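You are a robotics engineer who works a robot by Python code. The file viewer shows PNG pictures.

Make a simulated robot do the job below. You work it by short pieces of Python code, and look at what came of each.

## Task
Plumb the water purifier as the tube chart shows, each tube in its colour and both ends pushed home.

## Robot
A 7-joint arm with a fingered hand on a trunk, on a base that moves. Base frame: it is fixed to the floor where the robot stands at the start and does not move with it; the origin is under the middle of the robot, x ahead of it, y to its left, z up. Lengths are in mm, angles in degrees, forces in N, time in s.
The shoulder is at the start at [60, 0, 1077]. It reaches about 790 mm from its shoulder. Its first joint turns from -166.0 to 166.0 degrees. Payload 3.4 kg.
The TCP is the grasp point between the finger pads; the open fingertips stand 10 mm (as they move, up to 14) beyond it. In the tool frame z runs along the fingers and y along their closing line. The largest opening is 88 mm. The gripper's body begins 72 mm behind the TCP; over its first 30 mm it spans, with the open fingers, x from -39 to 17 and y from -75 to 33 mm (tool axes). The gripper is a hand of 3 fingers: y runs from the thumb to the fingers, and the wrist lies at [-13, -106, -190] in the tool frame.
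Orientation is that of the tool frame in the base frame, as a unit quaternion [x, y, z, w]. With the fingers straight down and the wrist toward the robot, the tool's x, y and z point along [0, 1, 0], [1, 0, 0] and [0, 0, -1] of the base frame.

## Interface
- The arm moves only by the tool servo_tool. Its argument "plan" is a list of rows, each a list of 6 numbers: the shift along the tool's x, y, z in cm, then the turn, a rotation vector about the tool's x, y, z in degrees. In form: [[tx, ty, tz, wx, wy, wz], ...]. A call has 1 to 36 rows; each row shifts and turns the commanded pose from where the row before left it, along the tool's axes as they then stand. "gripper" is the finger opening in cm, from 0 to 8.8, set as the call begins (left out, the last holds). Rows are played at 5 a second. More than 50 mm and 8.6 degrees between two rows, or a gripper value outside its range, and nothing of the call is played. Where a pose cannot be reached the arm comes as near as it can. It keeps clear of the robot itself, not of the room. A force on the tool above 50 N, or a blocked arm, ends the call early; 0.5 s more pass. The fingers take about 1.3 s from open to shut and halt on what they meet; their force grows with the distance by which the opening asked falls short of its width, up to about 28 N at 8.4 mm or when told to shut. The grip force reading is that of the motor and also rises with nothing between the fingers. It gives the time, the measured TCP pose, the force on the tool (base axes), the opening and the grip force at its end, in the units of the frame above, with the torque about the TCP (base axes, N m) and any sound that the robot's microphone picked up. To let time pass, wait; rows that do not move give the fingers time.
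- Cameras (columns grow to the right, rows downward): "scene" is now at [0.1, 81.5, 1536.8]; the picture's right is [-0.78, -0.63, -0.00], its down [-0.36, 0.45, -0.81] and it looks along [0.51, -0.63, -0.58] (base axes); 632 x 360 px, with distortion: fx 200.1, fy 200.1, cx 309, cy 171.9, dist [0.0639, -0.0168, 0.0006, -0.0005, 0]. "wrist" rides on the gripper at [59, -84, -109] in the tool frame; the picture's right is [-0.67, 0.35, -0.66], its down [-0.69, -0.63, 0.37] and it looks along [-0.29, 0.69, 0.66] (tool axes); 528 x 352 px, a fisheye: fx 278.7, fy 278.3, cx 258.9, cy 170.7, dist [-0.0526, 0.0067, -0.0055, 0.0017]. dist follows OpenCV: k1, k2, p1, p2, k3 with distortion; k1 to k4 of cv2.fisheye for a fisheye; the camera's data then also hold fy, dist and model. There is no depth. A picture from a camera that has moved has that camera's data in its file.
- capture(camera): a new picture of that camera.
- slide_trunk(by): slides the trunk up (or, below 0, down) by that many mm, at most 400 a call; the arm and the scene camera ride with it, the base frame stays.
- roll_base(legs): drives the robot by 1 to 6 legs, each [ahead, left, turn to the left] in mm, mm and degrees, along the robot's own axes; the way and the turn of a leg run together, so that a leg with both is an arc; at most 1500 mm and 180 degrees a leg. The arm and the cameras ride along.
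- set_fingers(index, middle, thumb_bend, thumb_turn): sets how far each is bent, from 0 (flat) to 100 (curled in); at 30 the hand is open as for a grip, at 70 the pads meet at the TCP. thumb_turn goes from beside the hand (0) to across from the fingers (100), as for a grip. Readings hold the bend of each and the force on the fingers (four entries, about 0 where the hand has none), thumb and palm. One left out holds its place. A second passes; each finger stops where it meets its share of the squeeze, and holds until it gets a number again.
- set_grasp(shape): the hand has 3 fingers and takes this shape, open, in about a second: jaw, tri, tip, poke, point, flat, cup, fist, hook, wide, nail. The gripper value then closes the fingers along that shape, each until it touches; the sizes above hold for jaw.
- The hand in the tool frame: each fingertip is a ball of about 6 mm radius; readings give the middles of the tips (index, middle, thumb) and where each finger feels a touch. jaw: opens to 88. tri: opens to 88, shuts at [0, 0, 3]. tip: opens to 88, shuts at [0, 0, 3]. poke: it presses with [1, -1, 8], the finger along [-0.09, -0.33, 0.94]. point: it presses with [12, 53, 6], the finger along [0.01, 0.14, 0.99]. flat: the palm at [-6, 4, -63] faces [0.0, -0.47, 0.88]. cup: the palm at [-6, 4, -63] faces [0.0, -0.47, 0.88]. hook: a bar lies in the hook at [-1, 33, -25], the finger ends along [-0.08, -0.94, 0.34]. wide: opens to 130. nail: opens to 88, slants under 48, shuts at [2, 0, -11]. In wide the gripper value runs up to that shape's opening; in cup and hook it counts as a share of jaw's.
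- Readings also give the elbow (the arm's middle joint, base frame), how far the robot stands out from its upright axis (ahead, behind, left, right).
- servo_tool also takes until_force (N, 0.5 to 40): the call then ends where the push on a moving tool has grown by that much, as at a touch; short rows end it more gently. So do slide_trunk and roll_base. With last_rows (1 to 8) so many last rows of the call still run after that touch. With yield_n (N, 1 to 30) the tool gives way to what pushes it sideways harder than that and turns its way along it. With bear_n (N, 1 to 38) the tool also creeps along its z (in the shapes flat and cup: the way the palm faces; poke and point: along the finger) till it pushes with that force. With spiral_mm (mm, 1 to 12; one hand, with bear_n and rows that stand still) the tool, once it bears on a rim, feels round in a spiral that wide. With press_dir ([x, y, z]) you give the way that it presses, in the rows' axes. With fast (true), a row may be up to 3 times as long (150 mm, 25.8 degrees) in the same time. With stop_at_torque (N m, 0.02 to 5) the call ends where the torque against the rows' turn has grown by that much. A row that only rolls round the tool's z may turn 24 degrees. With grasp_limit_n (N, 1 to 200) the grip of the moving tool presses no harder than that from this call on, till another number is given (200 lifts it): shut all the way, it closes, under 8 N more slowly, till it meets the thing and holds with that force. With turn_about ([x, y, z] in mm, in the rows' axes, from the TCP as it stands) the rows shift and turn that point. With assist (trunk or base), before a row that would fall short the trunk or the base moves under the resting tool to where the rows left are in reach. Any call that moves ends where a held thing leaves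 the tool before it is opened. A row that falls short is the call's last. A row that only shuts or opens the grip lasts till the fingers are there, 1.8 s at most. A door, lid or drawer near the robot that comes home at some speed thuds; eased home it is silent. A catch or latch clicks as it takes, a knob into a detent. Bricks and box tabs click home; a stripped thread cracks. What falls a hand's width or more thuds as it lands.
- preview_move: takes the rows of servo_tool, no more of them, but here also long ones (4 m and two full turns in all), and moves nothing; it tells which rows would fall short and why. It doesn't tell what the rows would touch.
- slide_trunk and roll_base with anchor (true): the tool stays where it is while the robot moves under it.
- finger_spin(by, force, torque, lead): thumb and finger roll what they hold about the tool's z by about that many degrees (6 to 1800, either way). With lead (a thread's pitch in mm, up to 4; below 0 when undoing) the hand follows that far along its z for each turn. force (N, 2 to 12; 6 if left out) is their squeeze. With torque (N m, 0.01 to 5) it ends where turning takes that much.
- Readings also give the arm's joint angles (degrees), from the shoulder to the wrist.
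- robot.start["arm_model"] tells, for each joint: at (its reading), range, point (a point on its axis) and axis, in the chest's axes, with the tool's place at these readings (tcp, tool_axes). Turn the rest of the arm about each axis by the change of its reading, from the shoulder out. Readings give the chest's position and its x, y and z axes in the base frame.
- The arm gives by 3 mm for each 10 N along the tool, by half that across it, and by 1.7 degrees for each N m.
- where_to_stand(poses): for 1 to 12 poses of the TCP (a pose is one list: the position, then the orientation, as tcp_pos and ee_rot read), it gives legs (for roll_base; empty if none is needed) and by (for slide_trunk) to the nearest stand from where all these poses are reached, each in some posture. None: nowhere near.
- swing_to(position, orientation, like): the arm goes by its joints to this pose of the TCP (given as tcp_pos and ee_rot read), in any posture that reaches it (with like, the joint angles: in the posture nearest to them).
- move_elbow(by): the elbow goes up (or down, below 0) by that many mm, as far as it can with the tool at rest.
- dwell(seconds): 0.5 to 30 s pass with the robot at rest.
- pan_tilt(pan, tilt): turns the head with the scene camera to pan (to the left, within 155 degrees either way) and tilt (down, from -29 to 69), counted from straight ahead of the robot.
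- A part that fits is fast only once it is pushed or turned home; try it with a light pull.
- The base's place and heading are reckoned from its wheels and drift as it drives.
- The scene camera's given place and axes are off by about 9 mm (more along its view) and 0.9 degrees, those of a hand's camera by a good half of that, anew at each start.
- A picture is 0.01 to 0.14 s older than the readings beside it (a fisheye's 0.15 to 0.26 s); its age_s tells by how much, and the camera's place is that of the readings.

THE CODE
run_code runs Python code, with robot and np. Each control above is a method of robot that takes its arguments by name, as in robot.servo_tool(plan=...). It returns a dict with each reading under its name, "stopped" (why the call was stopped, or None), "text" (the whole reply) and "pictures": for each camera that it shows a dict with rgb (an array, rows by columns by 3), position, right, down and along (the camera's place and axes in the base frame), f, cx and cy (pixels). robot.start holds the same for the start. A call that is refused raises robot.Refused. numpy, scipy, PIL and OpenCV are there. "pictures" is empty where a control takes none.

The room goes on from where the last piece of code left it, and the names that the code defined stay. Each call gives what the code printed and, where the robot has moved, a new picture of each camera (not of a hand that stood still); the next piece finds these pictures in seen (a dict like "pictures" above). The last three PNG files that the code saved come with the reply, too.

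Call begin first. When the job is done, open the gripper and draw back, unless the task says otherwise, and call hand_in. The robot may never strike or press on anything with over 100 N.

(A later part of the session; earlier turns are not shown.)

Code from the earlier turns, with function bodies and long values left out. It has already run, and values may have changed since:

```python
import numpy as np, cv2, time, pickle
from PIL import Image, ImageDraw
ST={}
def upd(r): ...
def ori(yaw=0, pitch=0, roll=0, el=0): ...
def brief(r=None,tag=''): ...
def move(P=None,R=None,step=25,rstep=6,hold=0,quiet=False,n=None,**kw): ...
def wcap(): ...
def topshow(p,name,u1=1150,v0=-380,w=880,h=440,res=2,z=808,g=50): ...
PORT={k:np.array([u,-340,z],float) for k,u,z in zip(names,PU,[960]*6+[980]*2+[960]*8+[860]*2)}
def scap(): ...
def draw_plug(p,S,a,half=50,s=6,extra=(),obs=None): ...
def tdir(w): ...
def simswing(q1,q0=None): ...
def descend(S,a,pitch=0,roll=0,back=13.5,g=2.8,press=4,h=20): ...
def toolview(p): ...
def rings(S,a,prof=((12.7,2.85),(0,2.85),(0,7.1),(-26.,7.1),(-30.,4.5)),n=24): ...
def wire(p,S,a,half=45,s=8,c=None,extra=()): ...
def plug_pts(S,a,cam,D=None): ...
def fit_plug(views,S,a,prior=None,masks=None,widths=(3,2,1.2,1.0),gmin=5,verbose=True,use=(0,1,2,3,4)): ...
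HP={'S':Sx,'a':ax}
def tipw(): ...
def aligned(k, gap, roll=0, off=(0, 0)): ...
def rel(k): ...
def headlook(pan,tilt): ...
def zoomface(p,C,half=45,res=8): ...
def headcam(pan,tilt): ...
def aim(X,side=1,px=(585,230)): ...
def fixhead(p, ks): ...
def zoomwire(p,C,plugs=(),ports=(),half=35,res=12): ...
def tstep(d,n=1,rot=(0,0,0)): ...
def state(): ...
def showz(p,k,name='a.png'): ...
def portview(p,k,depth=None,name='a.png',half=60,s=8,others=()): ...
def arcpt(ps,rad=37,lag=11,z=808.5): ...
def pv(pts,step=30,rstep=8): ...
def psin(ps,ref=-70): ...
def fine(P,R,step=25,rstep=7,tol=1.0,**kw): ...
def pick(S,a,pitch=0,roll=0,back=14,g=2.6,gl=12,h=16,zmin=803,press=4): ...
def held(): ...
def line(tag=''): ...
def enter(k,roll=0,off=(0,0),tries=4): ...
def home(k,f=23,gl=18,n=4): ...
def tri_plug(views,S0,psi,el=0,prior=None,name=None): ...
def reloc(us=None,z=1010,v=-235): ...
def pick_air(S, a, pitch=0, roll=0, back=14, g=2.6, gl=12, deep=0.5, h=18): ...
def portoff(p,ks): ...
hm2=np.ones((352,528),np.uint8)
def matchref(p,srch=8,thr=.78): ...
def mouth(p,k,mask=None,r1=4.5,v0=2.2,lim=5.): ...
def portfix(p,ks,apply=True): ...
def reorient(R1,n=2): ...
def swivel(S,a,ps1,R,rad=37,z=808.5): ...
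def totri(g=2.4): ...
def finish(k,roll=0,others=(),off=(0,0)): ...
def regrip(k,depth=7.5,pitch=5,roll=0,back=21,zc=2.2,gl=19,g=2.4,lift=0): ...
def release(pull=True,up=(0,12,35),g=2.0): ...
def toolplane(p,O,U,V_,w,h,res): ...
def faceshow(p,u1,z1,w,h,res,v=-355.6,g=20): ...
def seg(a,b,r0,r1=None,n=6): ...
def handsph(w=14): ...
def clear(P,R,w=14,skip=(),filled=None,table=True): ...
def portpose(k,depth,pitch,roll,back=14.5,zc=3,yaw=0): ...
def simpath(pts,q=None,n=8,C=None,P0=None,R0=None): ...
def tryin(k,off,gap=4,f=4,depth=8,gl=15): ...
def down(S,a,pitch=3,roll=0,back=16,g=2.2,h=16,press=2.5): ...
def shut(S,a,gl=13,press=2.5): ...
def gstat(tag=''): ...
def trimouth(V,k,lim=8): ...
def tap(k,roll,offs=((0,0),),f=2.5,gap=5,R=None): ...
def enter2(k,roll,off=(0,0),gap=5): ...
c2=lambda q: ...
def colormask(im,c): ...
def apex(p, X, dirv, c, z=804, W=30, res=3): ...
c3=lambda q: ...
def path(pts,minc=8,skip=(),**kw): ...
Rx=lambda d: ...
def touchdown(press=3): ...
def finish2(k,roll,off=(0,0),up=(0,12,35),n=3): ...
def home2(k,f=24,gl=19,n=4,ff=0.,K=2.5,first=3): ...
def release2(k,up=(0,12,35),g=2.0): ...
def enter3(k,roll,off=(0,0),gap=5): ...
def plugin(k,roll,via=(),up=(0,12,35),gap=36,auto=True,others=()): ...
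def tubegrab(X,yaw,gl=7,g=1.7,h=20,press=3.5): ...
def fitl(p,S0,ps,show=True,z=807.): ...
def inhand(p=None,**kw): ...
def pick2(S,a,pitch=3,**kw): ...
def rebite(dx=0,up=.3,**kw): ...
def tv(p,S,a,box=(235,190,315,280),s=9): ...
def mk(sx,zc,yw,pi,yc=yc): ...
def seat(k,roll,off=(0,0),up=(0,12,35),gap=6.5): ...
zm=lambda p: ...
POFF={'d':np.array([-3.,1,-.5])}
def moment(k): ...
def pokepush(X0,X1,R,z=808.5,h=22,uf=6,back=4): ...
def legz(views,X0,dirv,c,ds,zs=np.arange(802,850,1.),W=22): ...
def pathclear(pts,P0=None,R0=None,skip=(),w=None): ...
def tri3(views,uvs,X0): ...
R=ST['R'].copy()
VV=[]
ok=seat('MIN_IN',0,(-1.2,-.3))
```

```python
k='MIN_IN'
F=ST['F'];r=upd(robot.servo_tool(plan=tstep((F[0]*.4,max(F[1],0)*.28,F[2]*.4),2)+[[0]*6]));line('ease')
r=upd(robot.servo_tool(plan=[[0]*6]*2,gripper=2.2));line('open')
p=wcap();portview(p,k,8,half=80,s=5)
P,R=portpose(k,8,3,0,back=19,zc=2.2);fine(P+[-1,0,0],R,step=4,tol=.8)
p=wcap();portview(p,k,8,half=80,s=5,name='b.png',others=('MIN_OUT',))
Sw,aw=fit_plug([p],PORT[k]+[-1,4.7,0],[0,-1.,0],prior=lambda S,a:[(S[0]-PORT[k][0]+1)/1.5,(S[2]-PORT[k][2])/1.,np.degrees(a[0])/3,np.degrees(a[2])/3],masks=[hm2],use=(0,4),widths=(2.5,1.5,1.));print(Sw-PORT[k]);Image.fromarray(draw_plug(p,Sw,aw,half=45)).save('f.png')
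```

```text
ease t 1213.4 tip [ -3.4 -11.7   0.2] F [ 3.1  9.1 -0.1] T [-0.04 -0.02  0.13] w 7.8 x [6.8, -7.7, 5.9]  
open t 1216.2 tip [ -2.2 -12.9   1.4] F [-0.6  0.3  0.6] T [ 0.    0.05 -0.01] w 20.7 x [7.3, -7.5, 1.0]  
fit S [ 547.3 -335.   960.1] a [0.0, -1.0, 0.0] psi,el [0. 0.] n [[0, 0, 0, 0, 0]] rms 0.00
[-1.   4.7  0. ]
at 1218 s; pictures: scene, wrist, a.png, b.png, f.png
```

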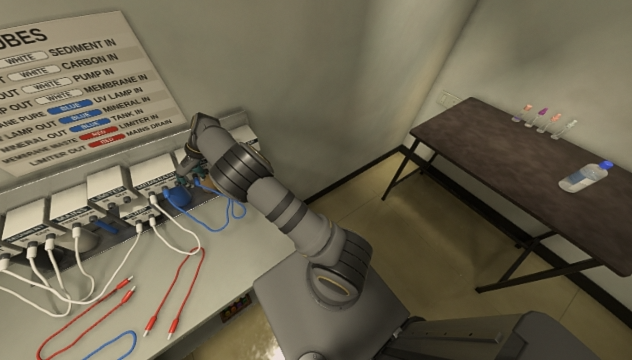

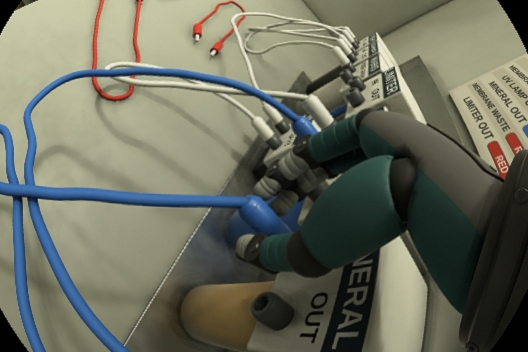

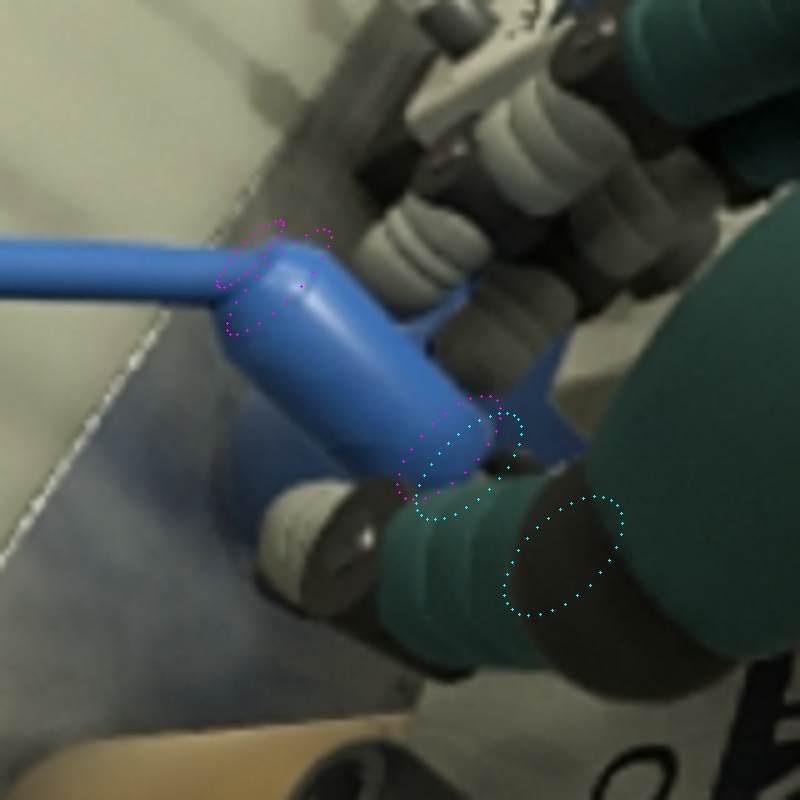

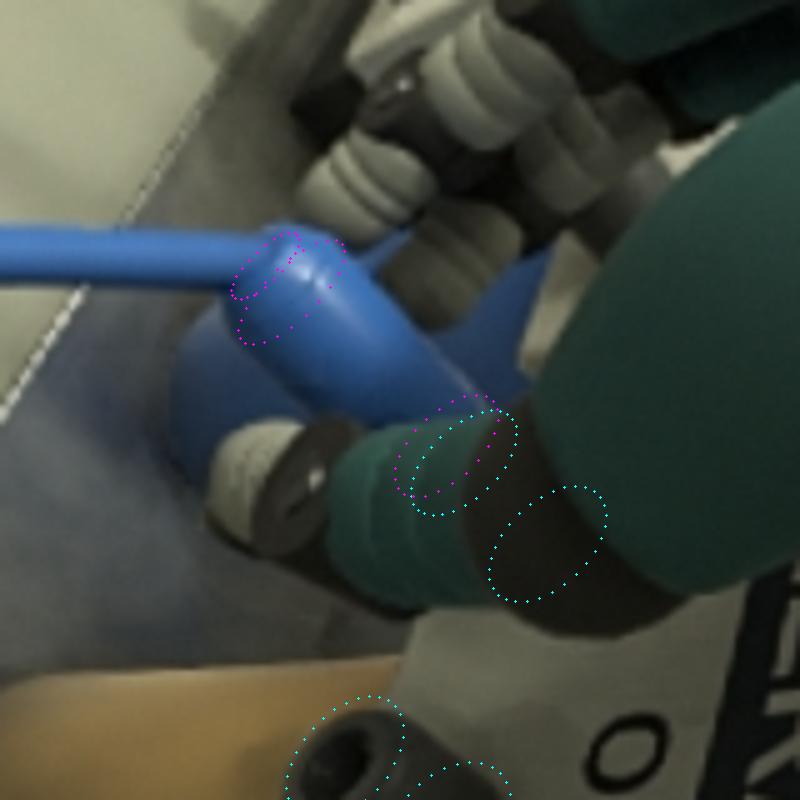

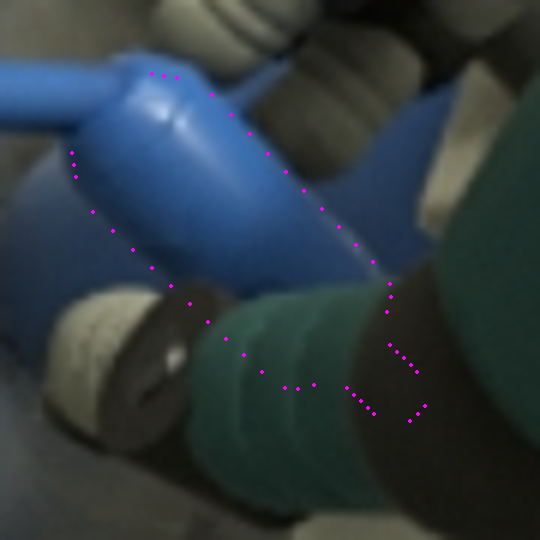

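```python
Sw=PORT[k]+[-1,4.7,0];HP['S']=ST['R'].T@(Sw-ST['P']);HP['a']=ST['R'].T@np.array([0,-1.,0]);print(HP['S'])
r=upd(robot.servo_tool(plan=[[0]*6]*3,gripper=0,grasp_limit_n=19));line('regrip');gstat()
POFF['d']=np.array([-1.,0,0])
ok=home2(k,f=23,gl=19,n=4,ff=1.5);print('snap',ok);gstat()
if ok:release2(k)
else:p=wcap();portview(p,k,-rel(k)[1],half=80,s=5)
POFF['d']=np.zeros(3)
```

```text
[-18.28   0.2    2.82]
regrip t 1219.2 tip [-1.2 -7.7 -0.1] F [-0.9  1.5  0. ] T [ 0.04  0.02 -0.02] w 8.0 x [5.8, -7.7, -0.2]  
 w 8.0 tips [[5.8, 9.1, 4.2], [-7.7, 8.7, 3.1], [-0.2, -11.1, 1.8]] dz [np.float64(-1.9), np.float64(-0.1), np.float64(0.2)] ff [8.8, 8.3] 17.3
push [-1.5 -0.   0.6] t 1220.7 tip [ -0.2 -14.6   1.4] F [ 1.8  9.7 -0.2] T [ 0.04 -0.01  0.03] w 7.6 x [7.3, -7.2, 1.9]  snap
    M [ 0.   -0.01  0.  ]
snap True
 w 7.6 tips [[7.3, 10.3, 2.9], [-7.2, 9.8, 2.5], [1.9, -11.9, 1.8]] dz [np.float64(-0.2), np.float64(0.4), np.float64(0.9)] ff [9.8, 8.0] 17.6
ease t 1221.3 tip [  0.3 -13.5  -0.1] F [0.1 6.4 0.8] T [ 0.01 -0.03  0.  ] w 7.6 x [7.3, -7.0, 0.8]  
pull t 1222.3 tip [ -1.8 -11.1   0.4] F [-0.9 -3.9  0.5] T [-0.    0.02 -0.09] w 7.2 x [8.1, -6.8, -1.8]  
open t 1224.5 tip [ -3.  -10.7   1.1] F [ 0.4 -0.2  0. ] T [ 0.   -0.01 -0.01] w 19.2 x [7.3, -6.7, 0.5]
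at 1226 s; pictures: scene, wrist, a.png
```

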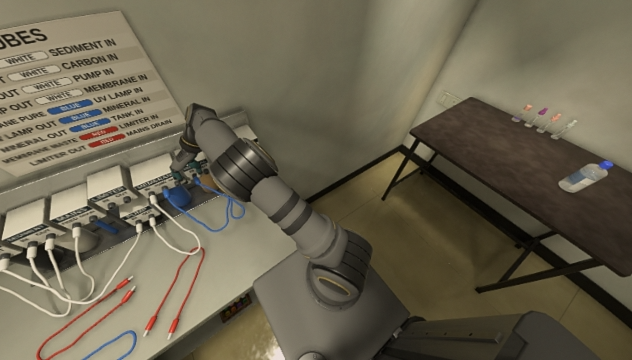

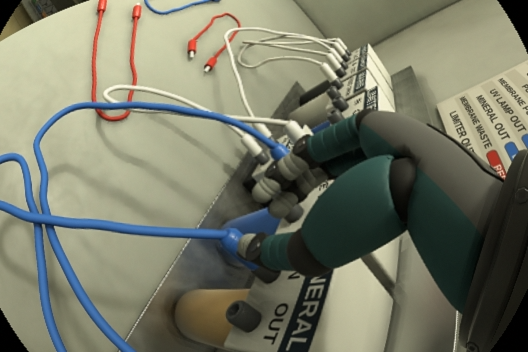

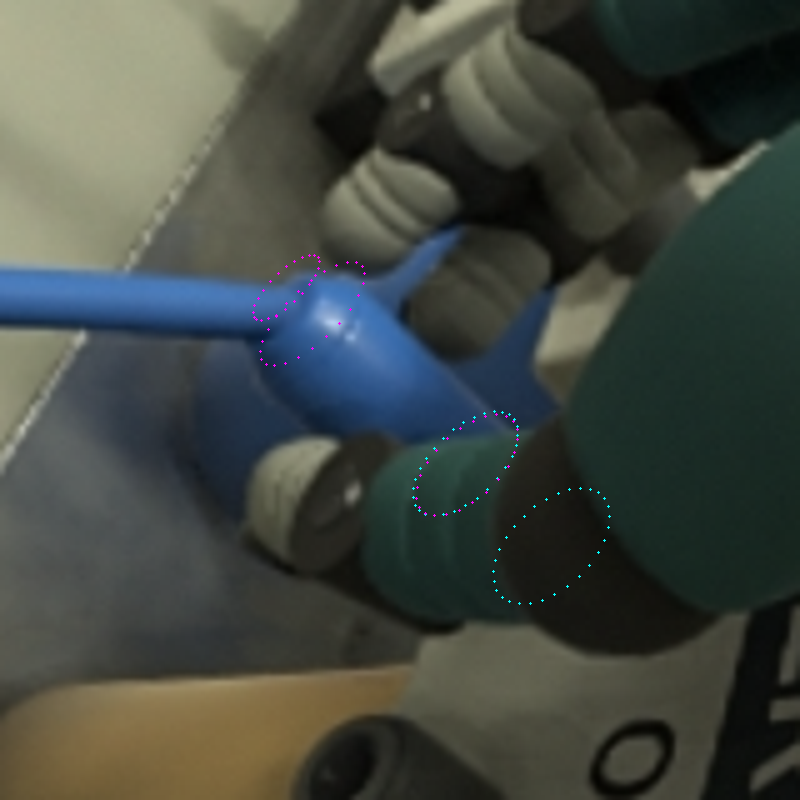

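```python
path([((500,-260,1050),ori(-20,0,-10)),((400,-230,1060),ori(-50,0,-15))],step=25,hold=2)
a=wcap();Image.fromarray(a['rgb']).resize((1056,704),Image.BICUBIC).save('a.png')
s=headlook(25,58);Image.fromarray(s['rgb']).resize((1264,720),Image.BICUBIC).save('b.png')
topshow(s,'f.png',u1=1150,v0=-380,w=880,h=440,res=1.5)
```

```text
clr (29.0, 'MIN_IN', 'finger') path err 1.1 t 1228.4 P [ 400.8 -230.4 1060.7] ypr [-50.1  -0.1 -14.9] F [ 0.5 -0.1 -0.2] w 19.6 ff 0.1 q [-30, -3, -38, 126, 68, 37, -97] Cz 1098
at 1230 s; pictures: scene, wrist, a.png, b.png, f.png
```

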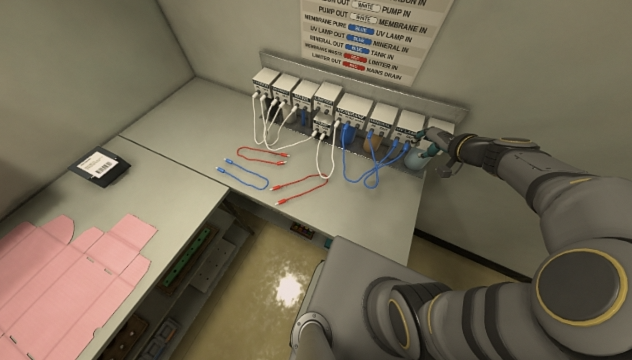

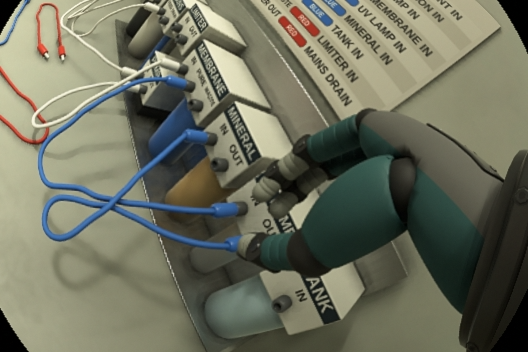

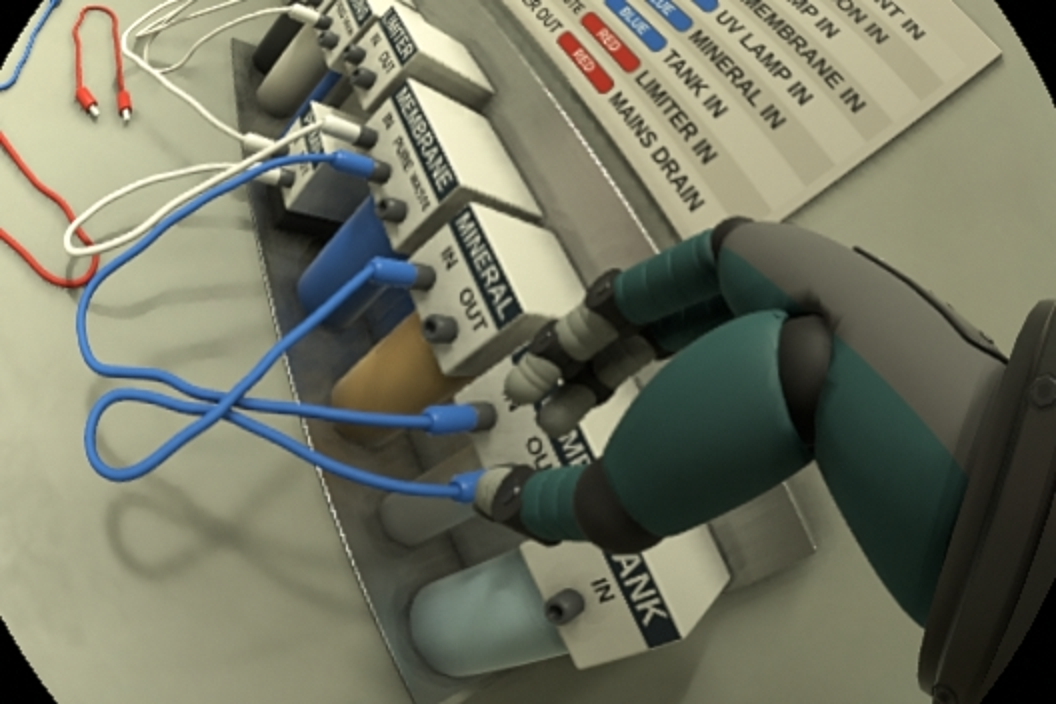

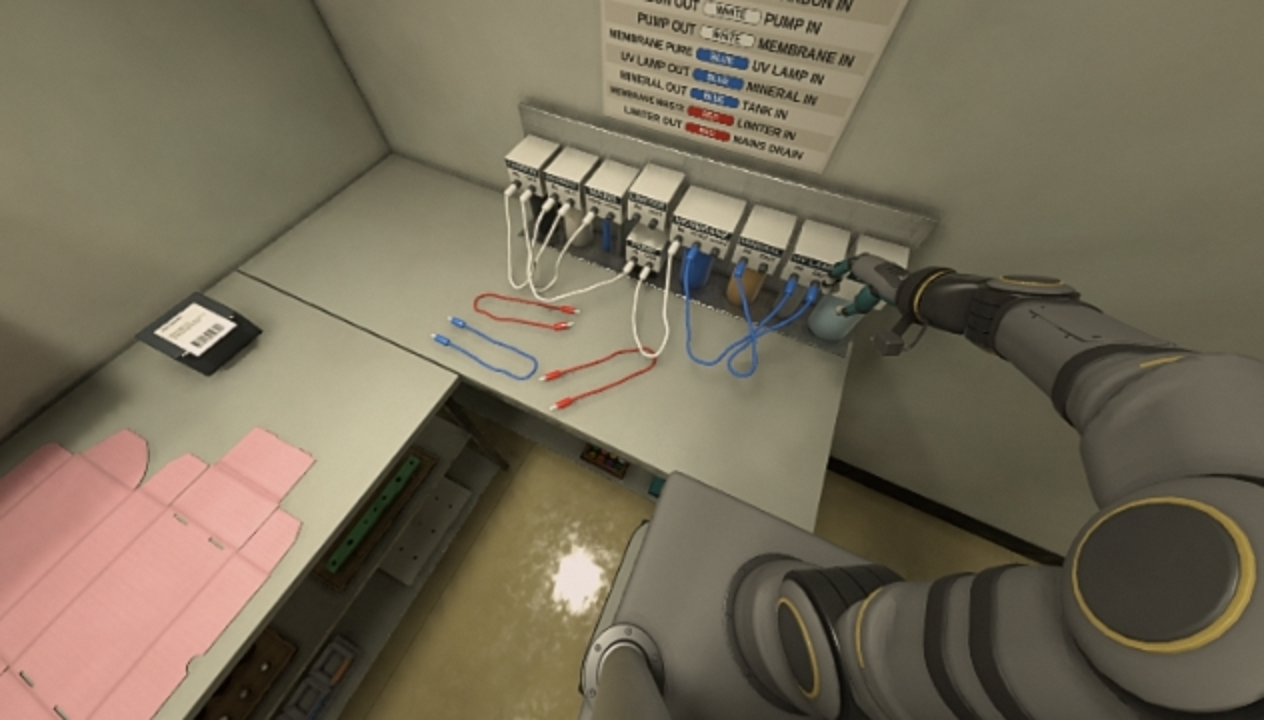

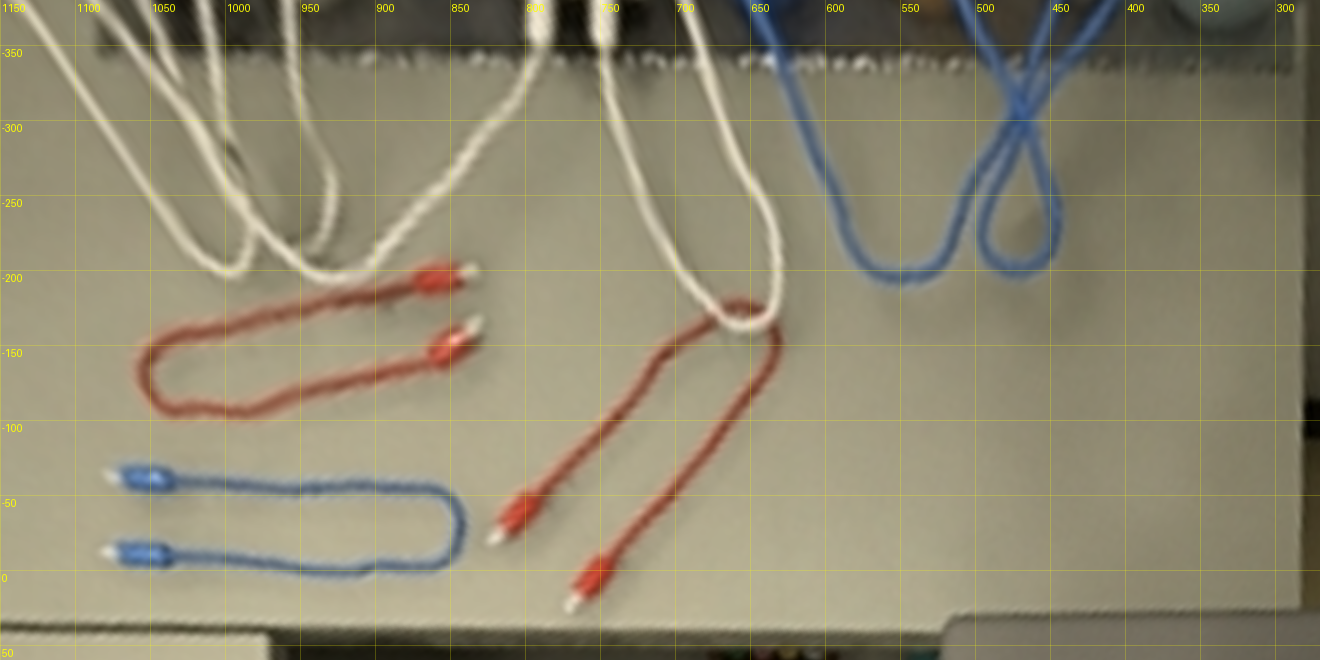

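```python
for cu in (640,700,740):
    C=ST['C'].copy();C[0]=cu;print('C',cu)
    P0=ST['P']+[cu-ST['C'][0],0,0]
    pts=[((cu+130,-130,1040),ori(0,0,0)),((980,-70,980),ori(45,0,0)),((1060,-10,880),ori(90,0,0)),((1055,-10,810),ori(90,3,0))]
    simpath(pts,C=C,P0=P0)
```

```text
C 640
[ 770. -130. 1040.] q [ -35    0  -32  121   42   63 -107] maxstep 4 err 0.0 elbow [ 336.  141. 1359.] wrist [ 357. -143. 1230.]
[980. -70. 980.] q [ -50   28  -14   97   47   70 -119] maxstep 6 err 0.0 elbow [ 447.   73. 1314.] wrist [ 607. -154. 1170.]
[1060.  -10.  880.] q [ -58   58   -5   64   35   83 -137] maxstep 6 err 0.0 elbow [ 538.   49. 1207.] wrist [ 766. -116. 1070.]
[1055.  -10.  810.] q [ -57   65   -4   66   37   74 -144] maxstep 1 err 0.1 elbow [ 545.   38. 1178.] wrist [ 751. -116. 1000.]
C 700
[ 830. -130. 1040.] q [ -35    0  -32  121   42   63 -107] maxstep 4 err 0.0 elbow [ 336.  141. 1359.] wrist [ 357. -143. 1230.]
[980. -70. 980.] q [ -47   21  -18  107   45   71 -126] maxstep 3 err 0.0 elbow [ 421.   83. 1330.] wrist [ 547. -154. 1170.]
[1060.  -10.  880.] q [ -56   48   -7   84   34   77 -145] maxstep 4 err 0.0 elbow [ 513.   53. 1249.] wrist [ 706. -116. 1070.]
[1055.  -10.  810.] q [ -54   56   -5   85   37   68 -153] maxstep 1 err 0.1 elbow [ 524.   36. 1217.] wrist [ 691. -116. 1000.]
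C 740
[ 870. -130. 1040.] q [ -35    0  -32  121   42   63 -107] maxstep 4 err 0.0 elbow [ 336.  141. 1359.] wrist [ 357. -143. 1230.]
[980. -70. 980.] q [ -45   17  -20  112   43   72 -131] maxstep 4 err 0.0 elbow [ 405.   89. 1337.] wrist [ 507. -154. 1170.]
[1060.  -10.  880.] q [ -54   42   -8   94   33   74 -150] maxstep 3 err 0.0 elbow [ 497.   56. 1269.] wrist [ 666. -116. 1070.]
[1055.  -10.  810.] q [ -52   51   -6   94   37   66 -158] maxstep 1 err 0.1 elbow [ 511.   35. 1236.] wrist [ 651. -116. 1000.]
at 1230 s; pictures: none, as the robot has not moved
```

```python
r=upd(robot.roll_base(legs=[[0,337,0]]));brief(r)
L=reloc([((700,-235,1040),(-45,0,-20)),((790,-235,1040),(-45,0,-20))])
pts=[((830,-130,1040),ori(0,0,0)),((980,-60,980),ori(45,0,0)),((1085,-2,860),ori(90,0,0))]
if pv(pts):path(pts,step=25,hold=3)
a=wcap();topshow(a,'b.png',u1=1140,v0=-140,w=320,h=200,res=3.5,z=807,g=20)
S,av=fitl(a,(1068,-10),90)
```

```text
t 1232.3 P [ 736.7 -222.9 1060.3] ypr [-50.3  -0.4 -15. ] F [ 0.1  0.  -0.8] w 19.6 ff 0.0 q [-30, -3, -38, 126, 68, 37, -97] Cz 1098  
locate [104, 63] z [-3.85  0.02 -0.    0.44] sd [0.68 0.38 0.18 0.08] at tcp [-0.19  0.26 -0.  ] med 0.17
C [ 665.08  242.03 1098.23]
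every row is in reach
clr (99,) path err 2.0 t 1241.2 P [1086.4   -2.1  861.3] ypr [90.   0.2 -0.2] F [-0.2 -0.4  0.6] w 19.6 ff 0.0 q [-58, 61, -6, 63, 36, 82, -138] Cz 1099  
fit S [1069.5    -8.15  807.  ] a [1.0, -0.01, -0.0] psi,el [89.4 -0. ] n [[19, 10, 0, 3, 0]] rms 0.71
at 1241 s; pictures: scene, wrist, b.png, f.png
```

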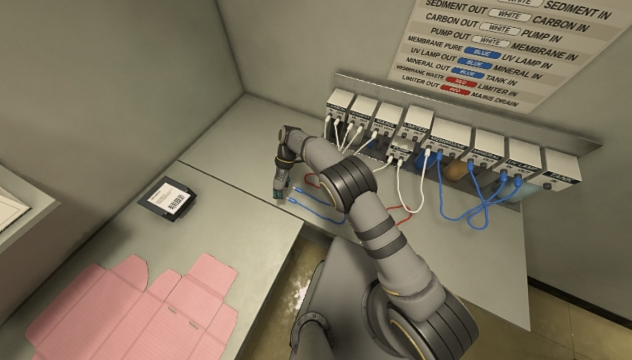

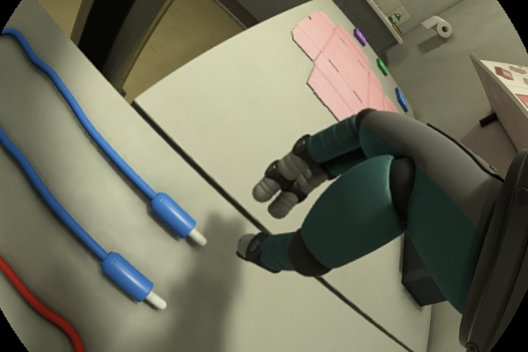

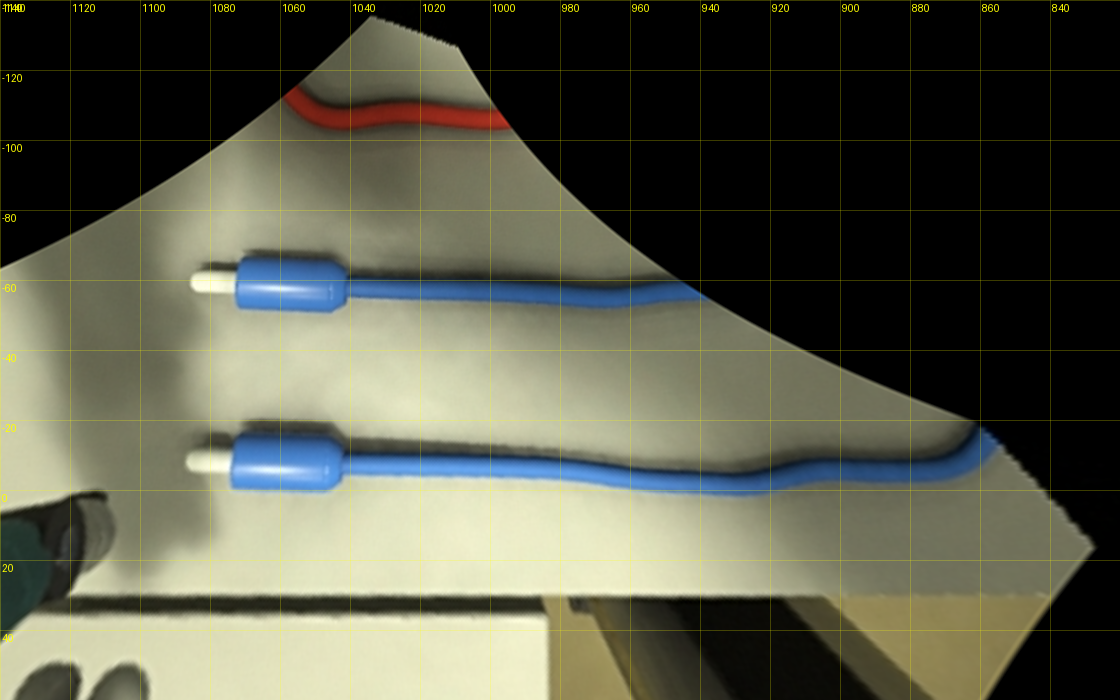

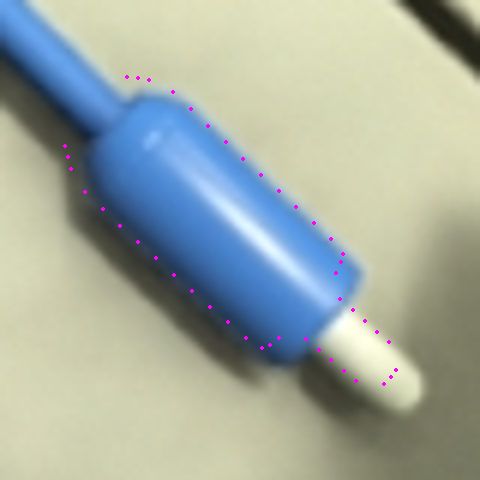

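```python
S,av=fitl(a,(1073.5,-8.3),90)
if abs(S[0]-1073.3)<1.5:
    ok=pick2(S,av,pitch=3,back=19);print(ok)
    Image.fromarray(tv(toolview(ST['wrist']),HP['S'],HP['a'])).save('a.png')
```

```text
fit S [1072.63   -8.04  806.96] a [0.999, -0.034, 0.002] psi,el [88.1  0.1] n [[20, 10, 6, 3, 0]] rms 1.03
touch z 810.4 [-1.  -1.2  4.2] [2.8, 0.0, 0.0, 0.1, 1.2, 0.0] [[10.7, 16.9, 10.8], None, [2.9, -20.6, 10.1]]
plug in tool [-18.9   0.    4.5]
shut t 1247.1 P [1053.2   -7.1  810.3] ypr [88.1  3.1 -0.3] F [-0.9 -0.   2.5] w 10.8 ff 13.1 q [-54, 61, -4, 75, 37, 71, -147] Cz 1099  
 w 10.8 tips [[6.7, 10.2, 2.9], [-8.1, 10.1, 2.7], [-0.6, -13.1, 2.3]] dz [np.float64(2.0), np.float64(0.3), np.float64(0.8)] ff [7.1, 4.6] 9.2
pred [-16.9  -1.9   4. ]
inhand S [-15.3  -1.1   3.4] zc 2.2 yaw 0.1 pitch 4.5 grid [  2.5   6.  -15. ] sc 4.45 w 10.1 touch z [2.8, 2.6, 3.3]
   blend yaw -0.4 pitch 3.8 S [-15.3  -1.2   3.2]
 w 10.1 tips [[8.8, 10.1, 3.1], [-8.1, 10.1, 2.7], [-0.5, -12.3, 2.6]] dz [np.float64(-0.3), np.float64(-0.1), np.float64(0.7)] ff [5.8, 6.2] 12.1
True
at 1248 s; pictures: scene, wrist, f.png, h.png, a.png
```

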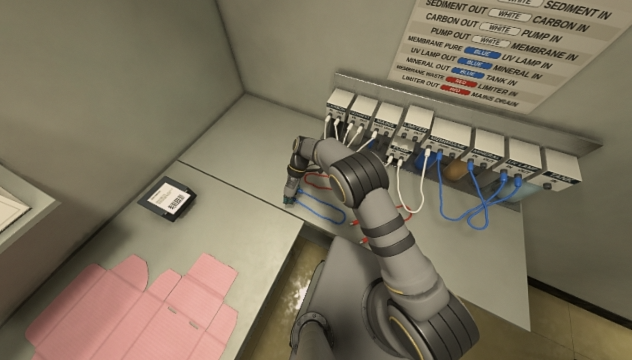

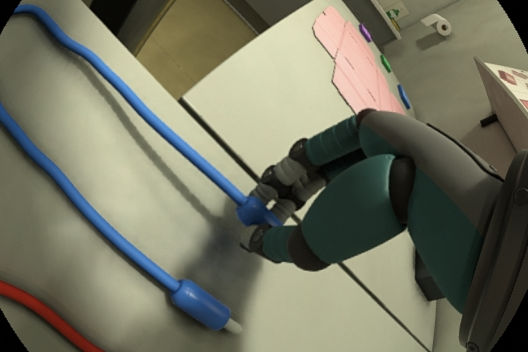

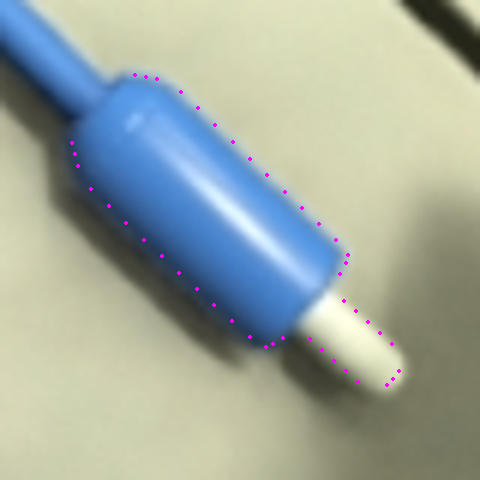

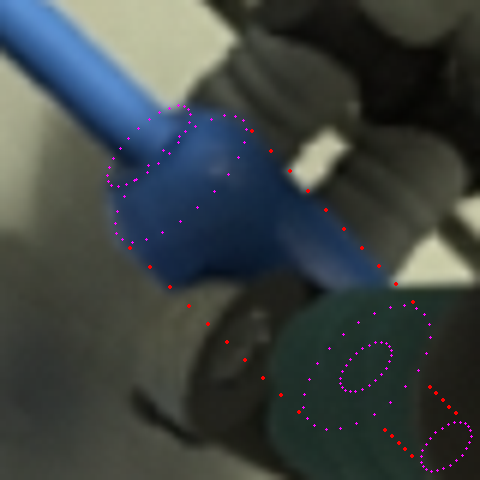

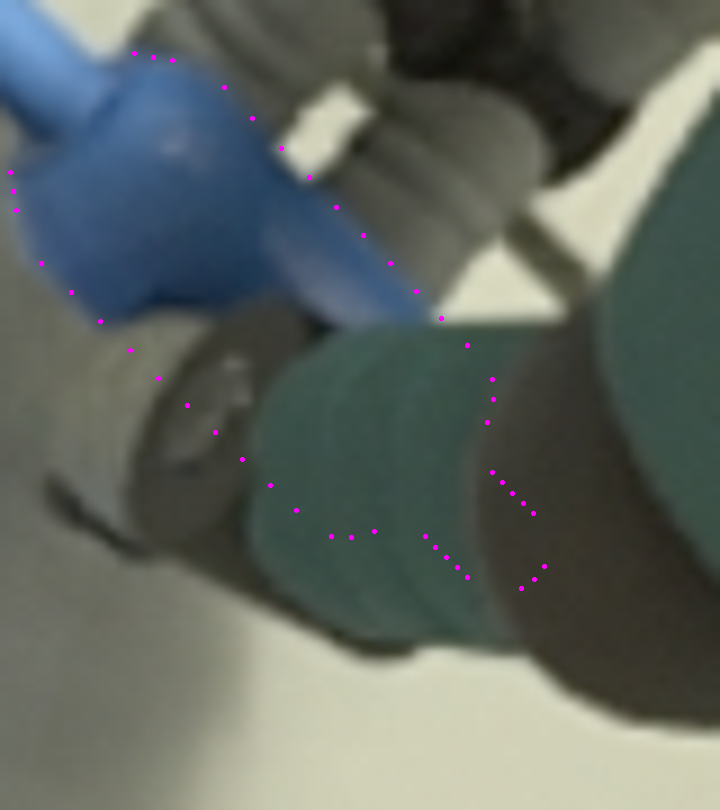

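```python
pts=[((1020,-25,920),ori(90,3,0)),((960,-50,1030),ori(85,3,0)),((930,-60,1110),ori(75,3,0))]
if pv(pts):path(pts,step=14,hold=4)
gstat();s=headlook(25,52);Image.fromarray(s['rgb'][60:300,180:500]).resize((1280,960),Image.BICUBIC).save('b.png')
```

```text
every row is in reach
clr (np.float64(90.2), 'table', 'body') path err 2.5 t 1254.2 P [ 930.3  -58.8 1112.1] ypr [74.9  3.   0.2] F [-0.3  0.8  0.4] w 9.6 ff 13.0 q [-42, 17, -10, 86, 32, 101, -134] Cz 1098  
 w 9.6 tips [[8.8, 10.1, 3.1], [-6.4, 11.0, 4.3], [-0.5, -12.3, 2.6]] dz [np.float64(-0.1), np.float64(-1.0), np.float64(0.7)] ff [5.4, 6.1] 11.5
at 1256 s; pictures: scene, wrist, b.png
```

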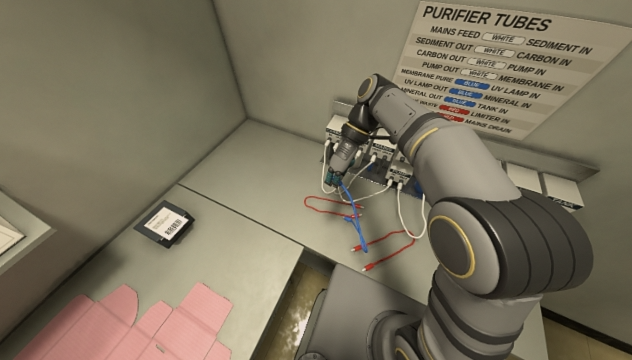

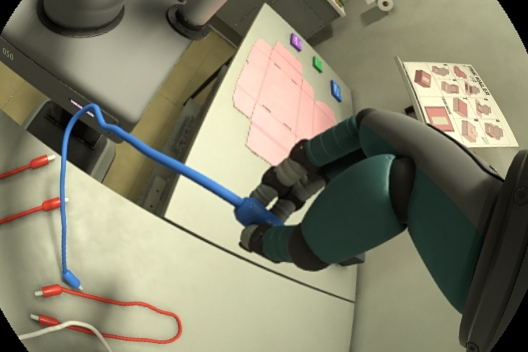

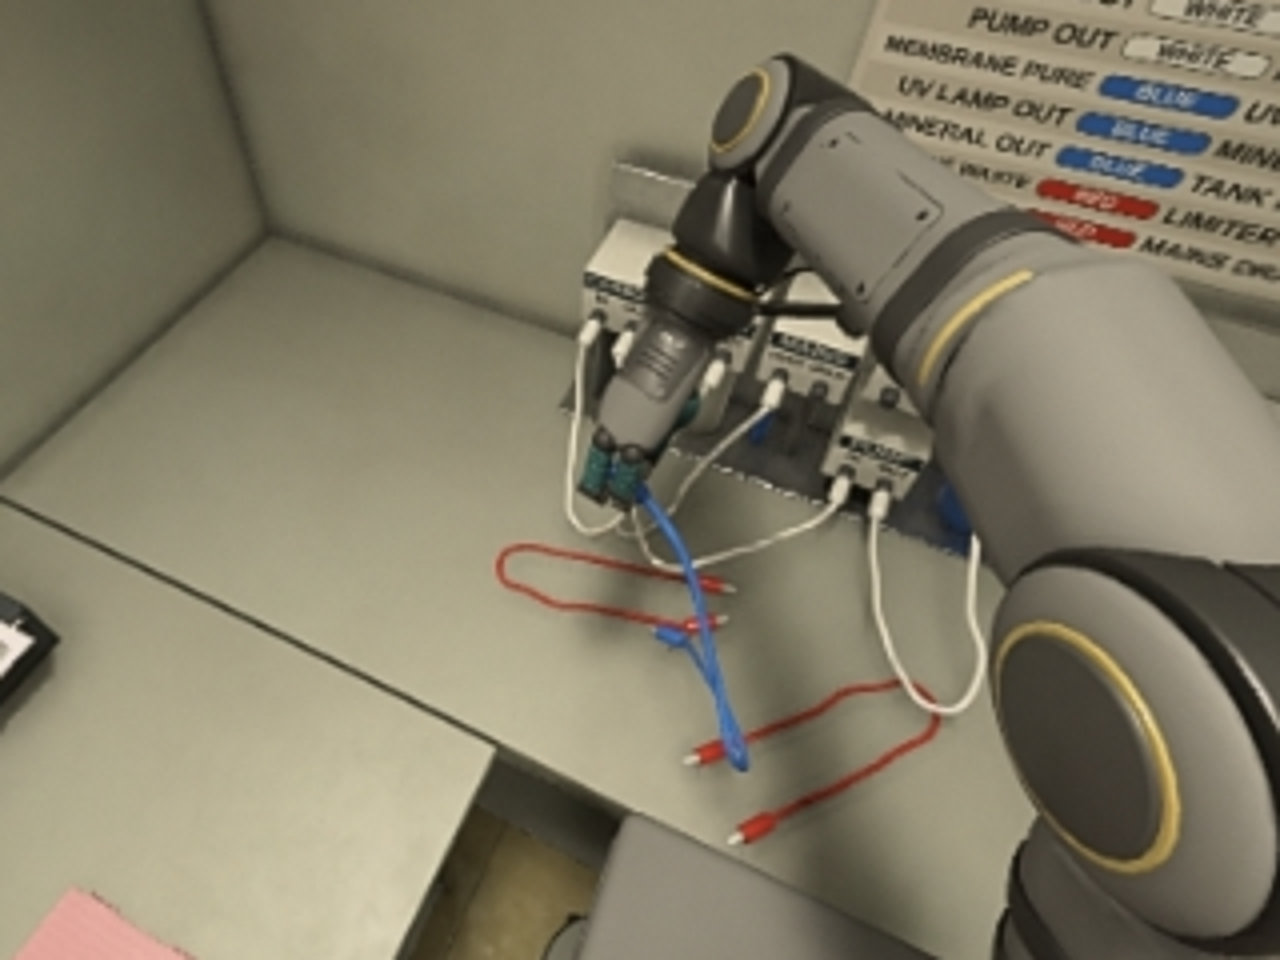

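```python
a=wcap()
tri3([a,s],[(72,280),(347.5,218.8)],[880,-125,820.])
tri3([a,s],[(90,106),(365,252)],[800,-20,950.])
```

```text
[ 878.4 -120.1  808.6] [-0.5 -0.2 -1.3 -0.7]
[804.1  32.8 967.5] [-0.9 -0.6 -2.4 -0.5]
at 1256 s; pictures: none, as the robot has not moved
```

```python
path([((900,-60,1150),ori(65,3,0))],step=12,hold=1)
r=upd(robot.slide_trunk(by=150));brief(r);upd(robot.dwell(seconds=2))
gstat();s=scap();a=wcap();Image.fromarray(s['rgb'][60:300,180:500]).resize((1280,960),Image.BICUBIC).save('b.png')
```

```text
clr (99,) path err 0.8 t 1257.5 P [ 899.9  -59.3 1149.5] ypr [65.1  3.  -0.1] F [ 0.5 -0.1 -0.5] w 9.5 ff 13.3 q [-39, 10, -13, 88, 33, 103, -127] Cz 1098  
 t 1258.5 P [ 900.7  -60.  1166.4] ypr [65.1  2.8  0.1] F [-0.5  1.1  0.3] w 9.5 ff 12.7 q [-42, 10, -16, 89, 34, 103, -127] Cz 1115  
 w 9.6 tips [[7.1, 10.8, 2.2], [-6.7, 9.6, 2.6], [-1.1, -12.4, 1.8]] dz [np.float64(1.3), np.float64(1.0), np.float64(1.3)] ff [5.8, 6.5] 12.3
at 1261 s; pictures: scene, wrist, b.png
```

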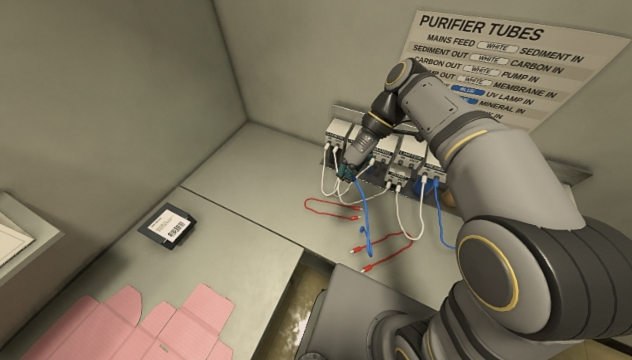

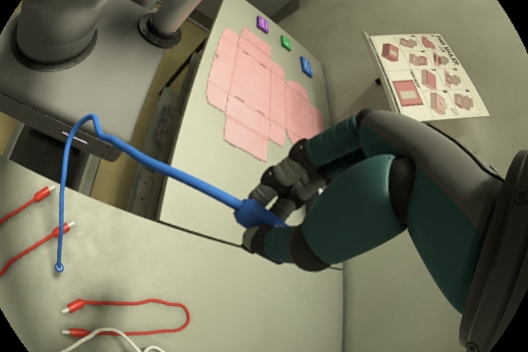

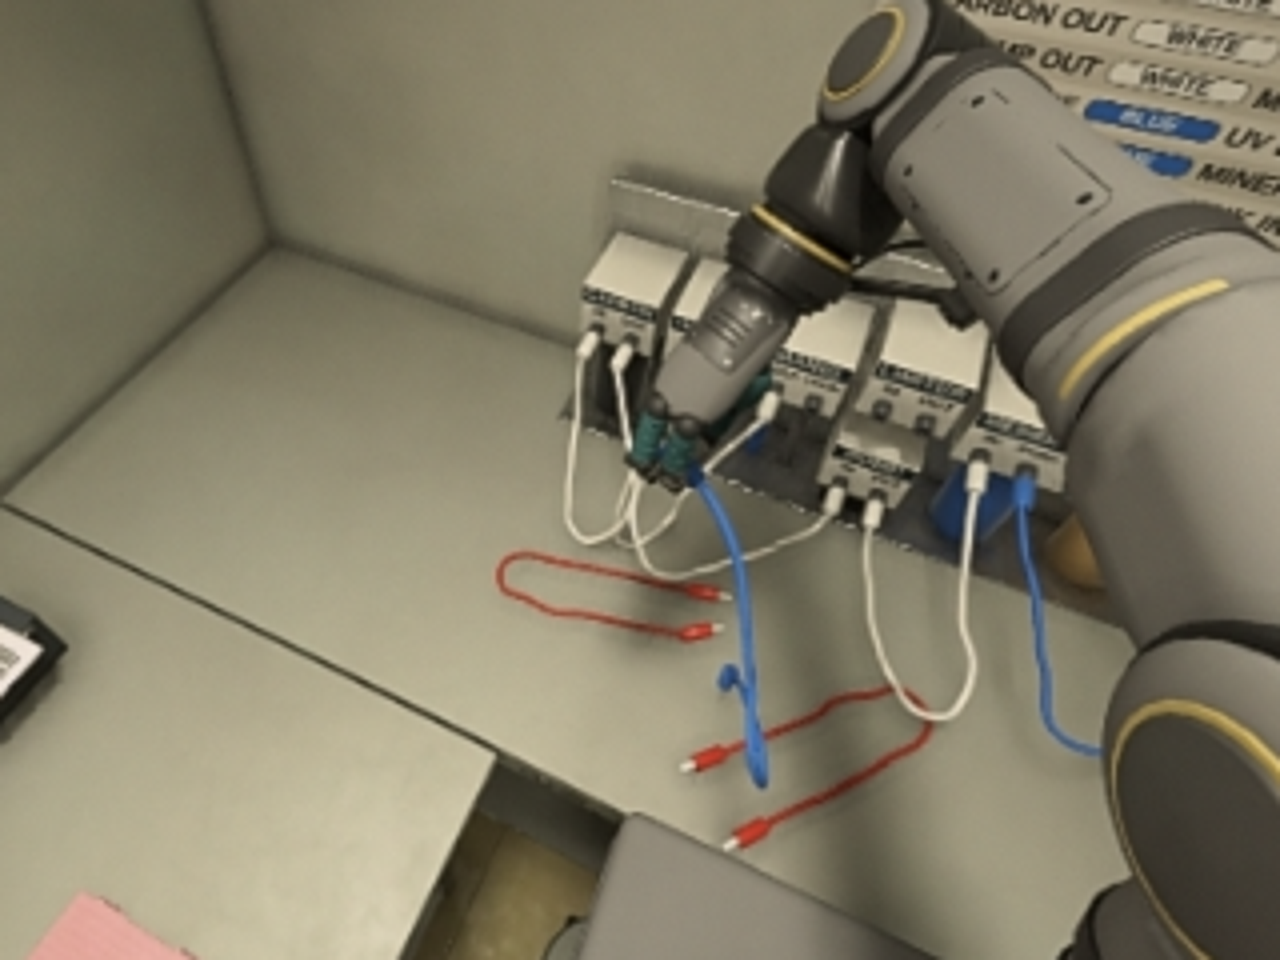

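```python
tri3([a,s],[(59,267),(362.3,229.5)],[850,-90,860.])
pts=[((860,-60,1235),ori(55,3,0))]
if pv(pts):path(pts,step=12,hold=3)
gstat();a=wcap();s=scap()
Image.fromarray(a['rgb']).save('a.png')
```

```text
[816.5 -96.6 842.3] [-0.7 -0.2 -1.4 -0.8]
every row is in reach
clr (99,) path err 3.1 t 1263.3 P [ 856.9  -60.3 1235.5] ypr [54.9  3.2  0. ] F [-0.4  0.2 -0.3] w 9.4 ff 12.9 q [-38, 3, -18, 84, 35, 110, -118] Cz 1115  
 w 9.4 tips [[7.1, 10.8, 2.2], [-6.7, 9.6, 2.6], [0.3, -12.2, 2.6]] dz [np.float64(0.8), np.float64(0.1), np.float64(0.0)] ff [6.0, 6.1] 11.9
at 1264 s; pictures: scene, wrist, a.png
```

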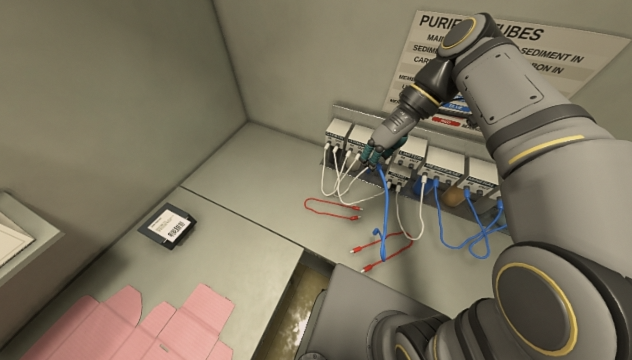

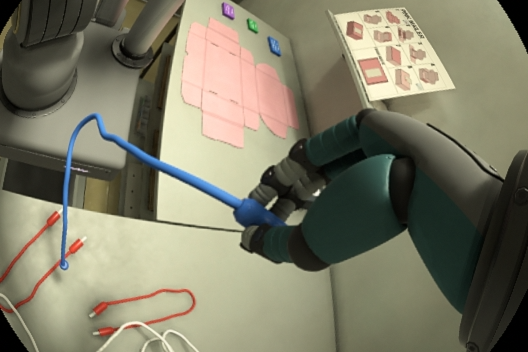

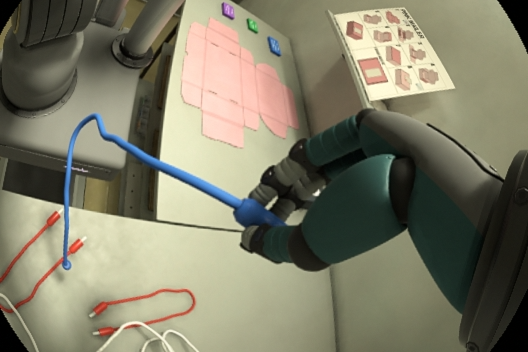

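```python
r=upd(robot.roll_base(legs=[[0,-290,0]]));brief(r);gstat()
pts=[((480,-130,1235),ori(25,3,0)),((400,-240,1200),ori(-5,3,-5))]
if held() and pv(pts):path(pts,step=12,hold=6)
gstat();s=headlook(0,58);a=wcap();Image.fromarray(s['rgb'][60:300,160:480]).resize((1280,960),Image.BICUBIC).save('b.png')
```

```text
t 1266.9 P [ 563.6  -67.6 1234.4] ypr [54.8  3.4  0.1] F [ 0.7 -0.4 -0.7] w 8.6 ff 12.7 q [-38, 3, -18, 84, 35, 110, -118] Cz 1116  
 w 8.6 tips [[7.1, 10.8, 2.2], [-7.1, 9.2, 3.6], [0.3, -12.2, 2.6]] dz [np.float64(1.4), np.float64(0.3), np.float64(-0.4)] ff [5.4, 5.3] 10.7
every row is in reach
clr (99,) path err 1.0 t 1272.8 P [ 399.5 -240.8 1200.3] ypr [-4.8  2.9 -4.8] F [-0.5  0.8  0.3] w 8.7 ff 12.6 q [-12, 19, -35, 75, 52, 97, -104] Cz 1116  
 w 8.7 tips [[7.6, 8.5, 2.9], [-7.1, 9.2, 3.6], [-0.4, -12.2, 2.7]] dz [np.float64(1.2), np.float64(-0.3), np.float64(0.5)] ff [4.7, 6.6] 11.4
at 1274 s; pictures: scene, wrist, b.png
```

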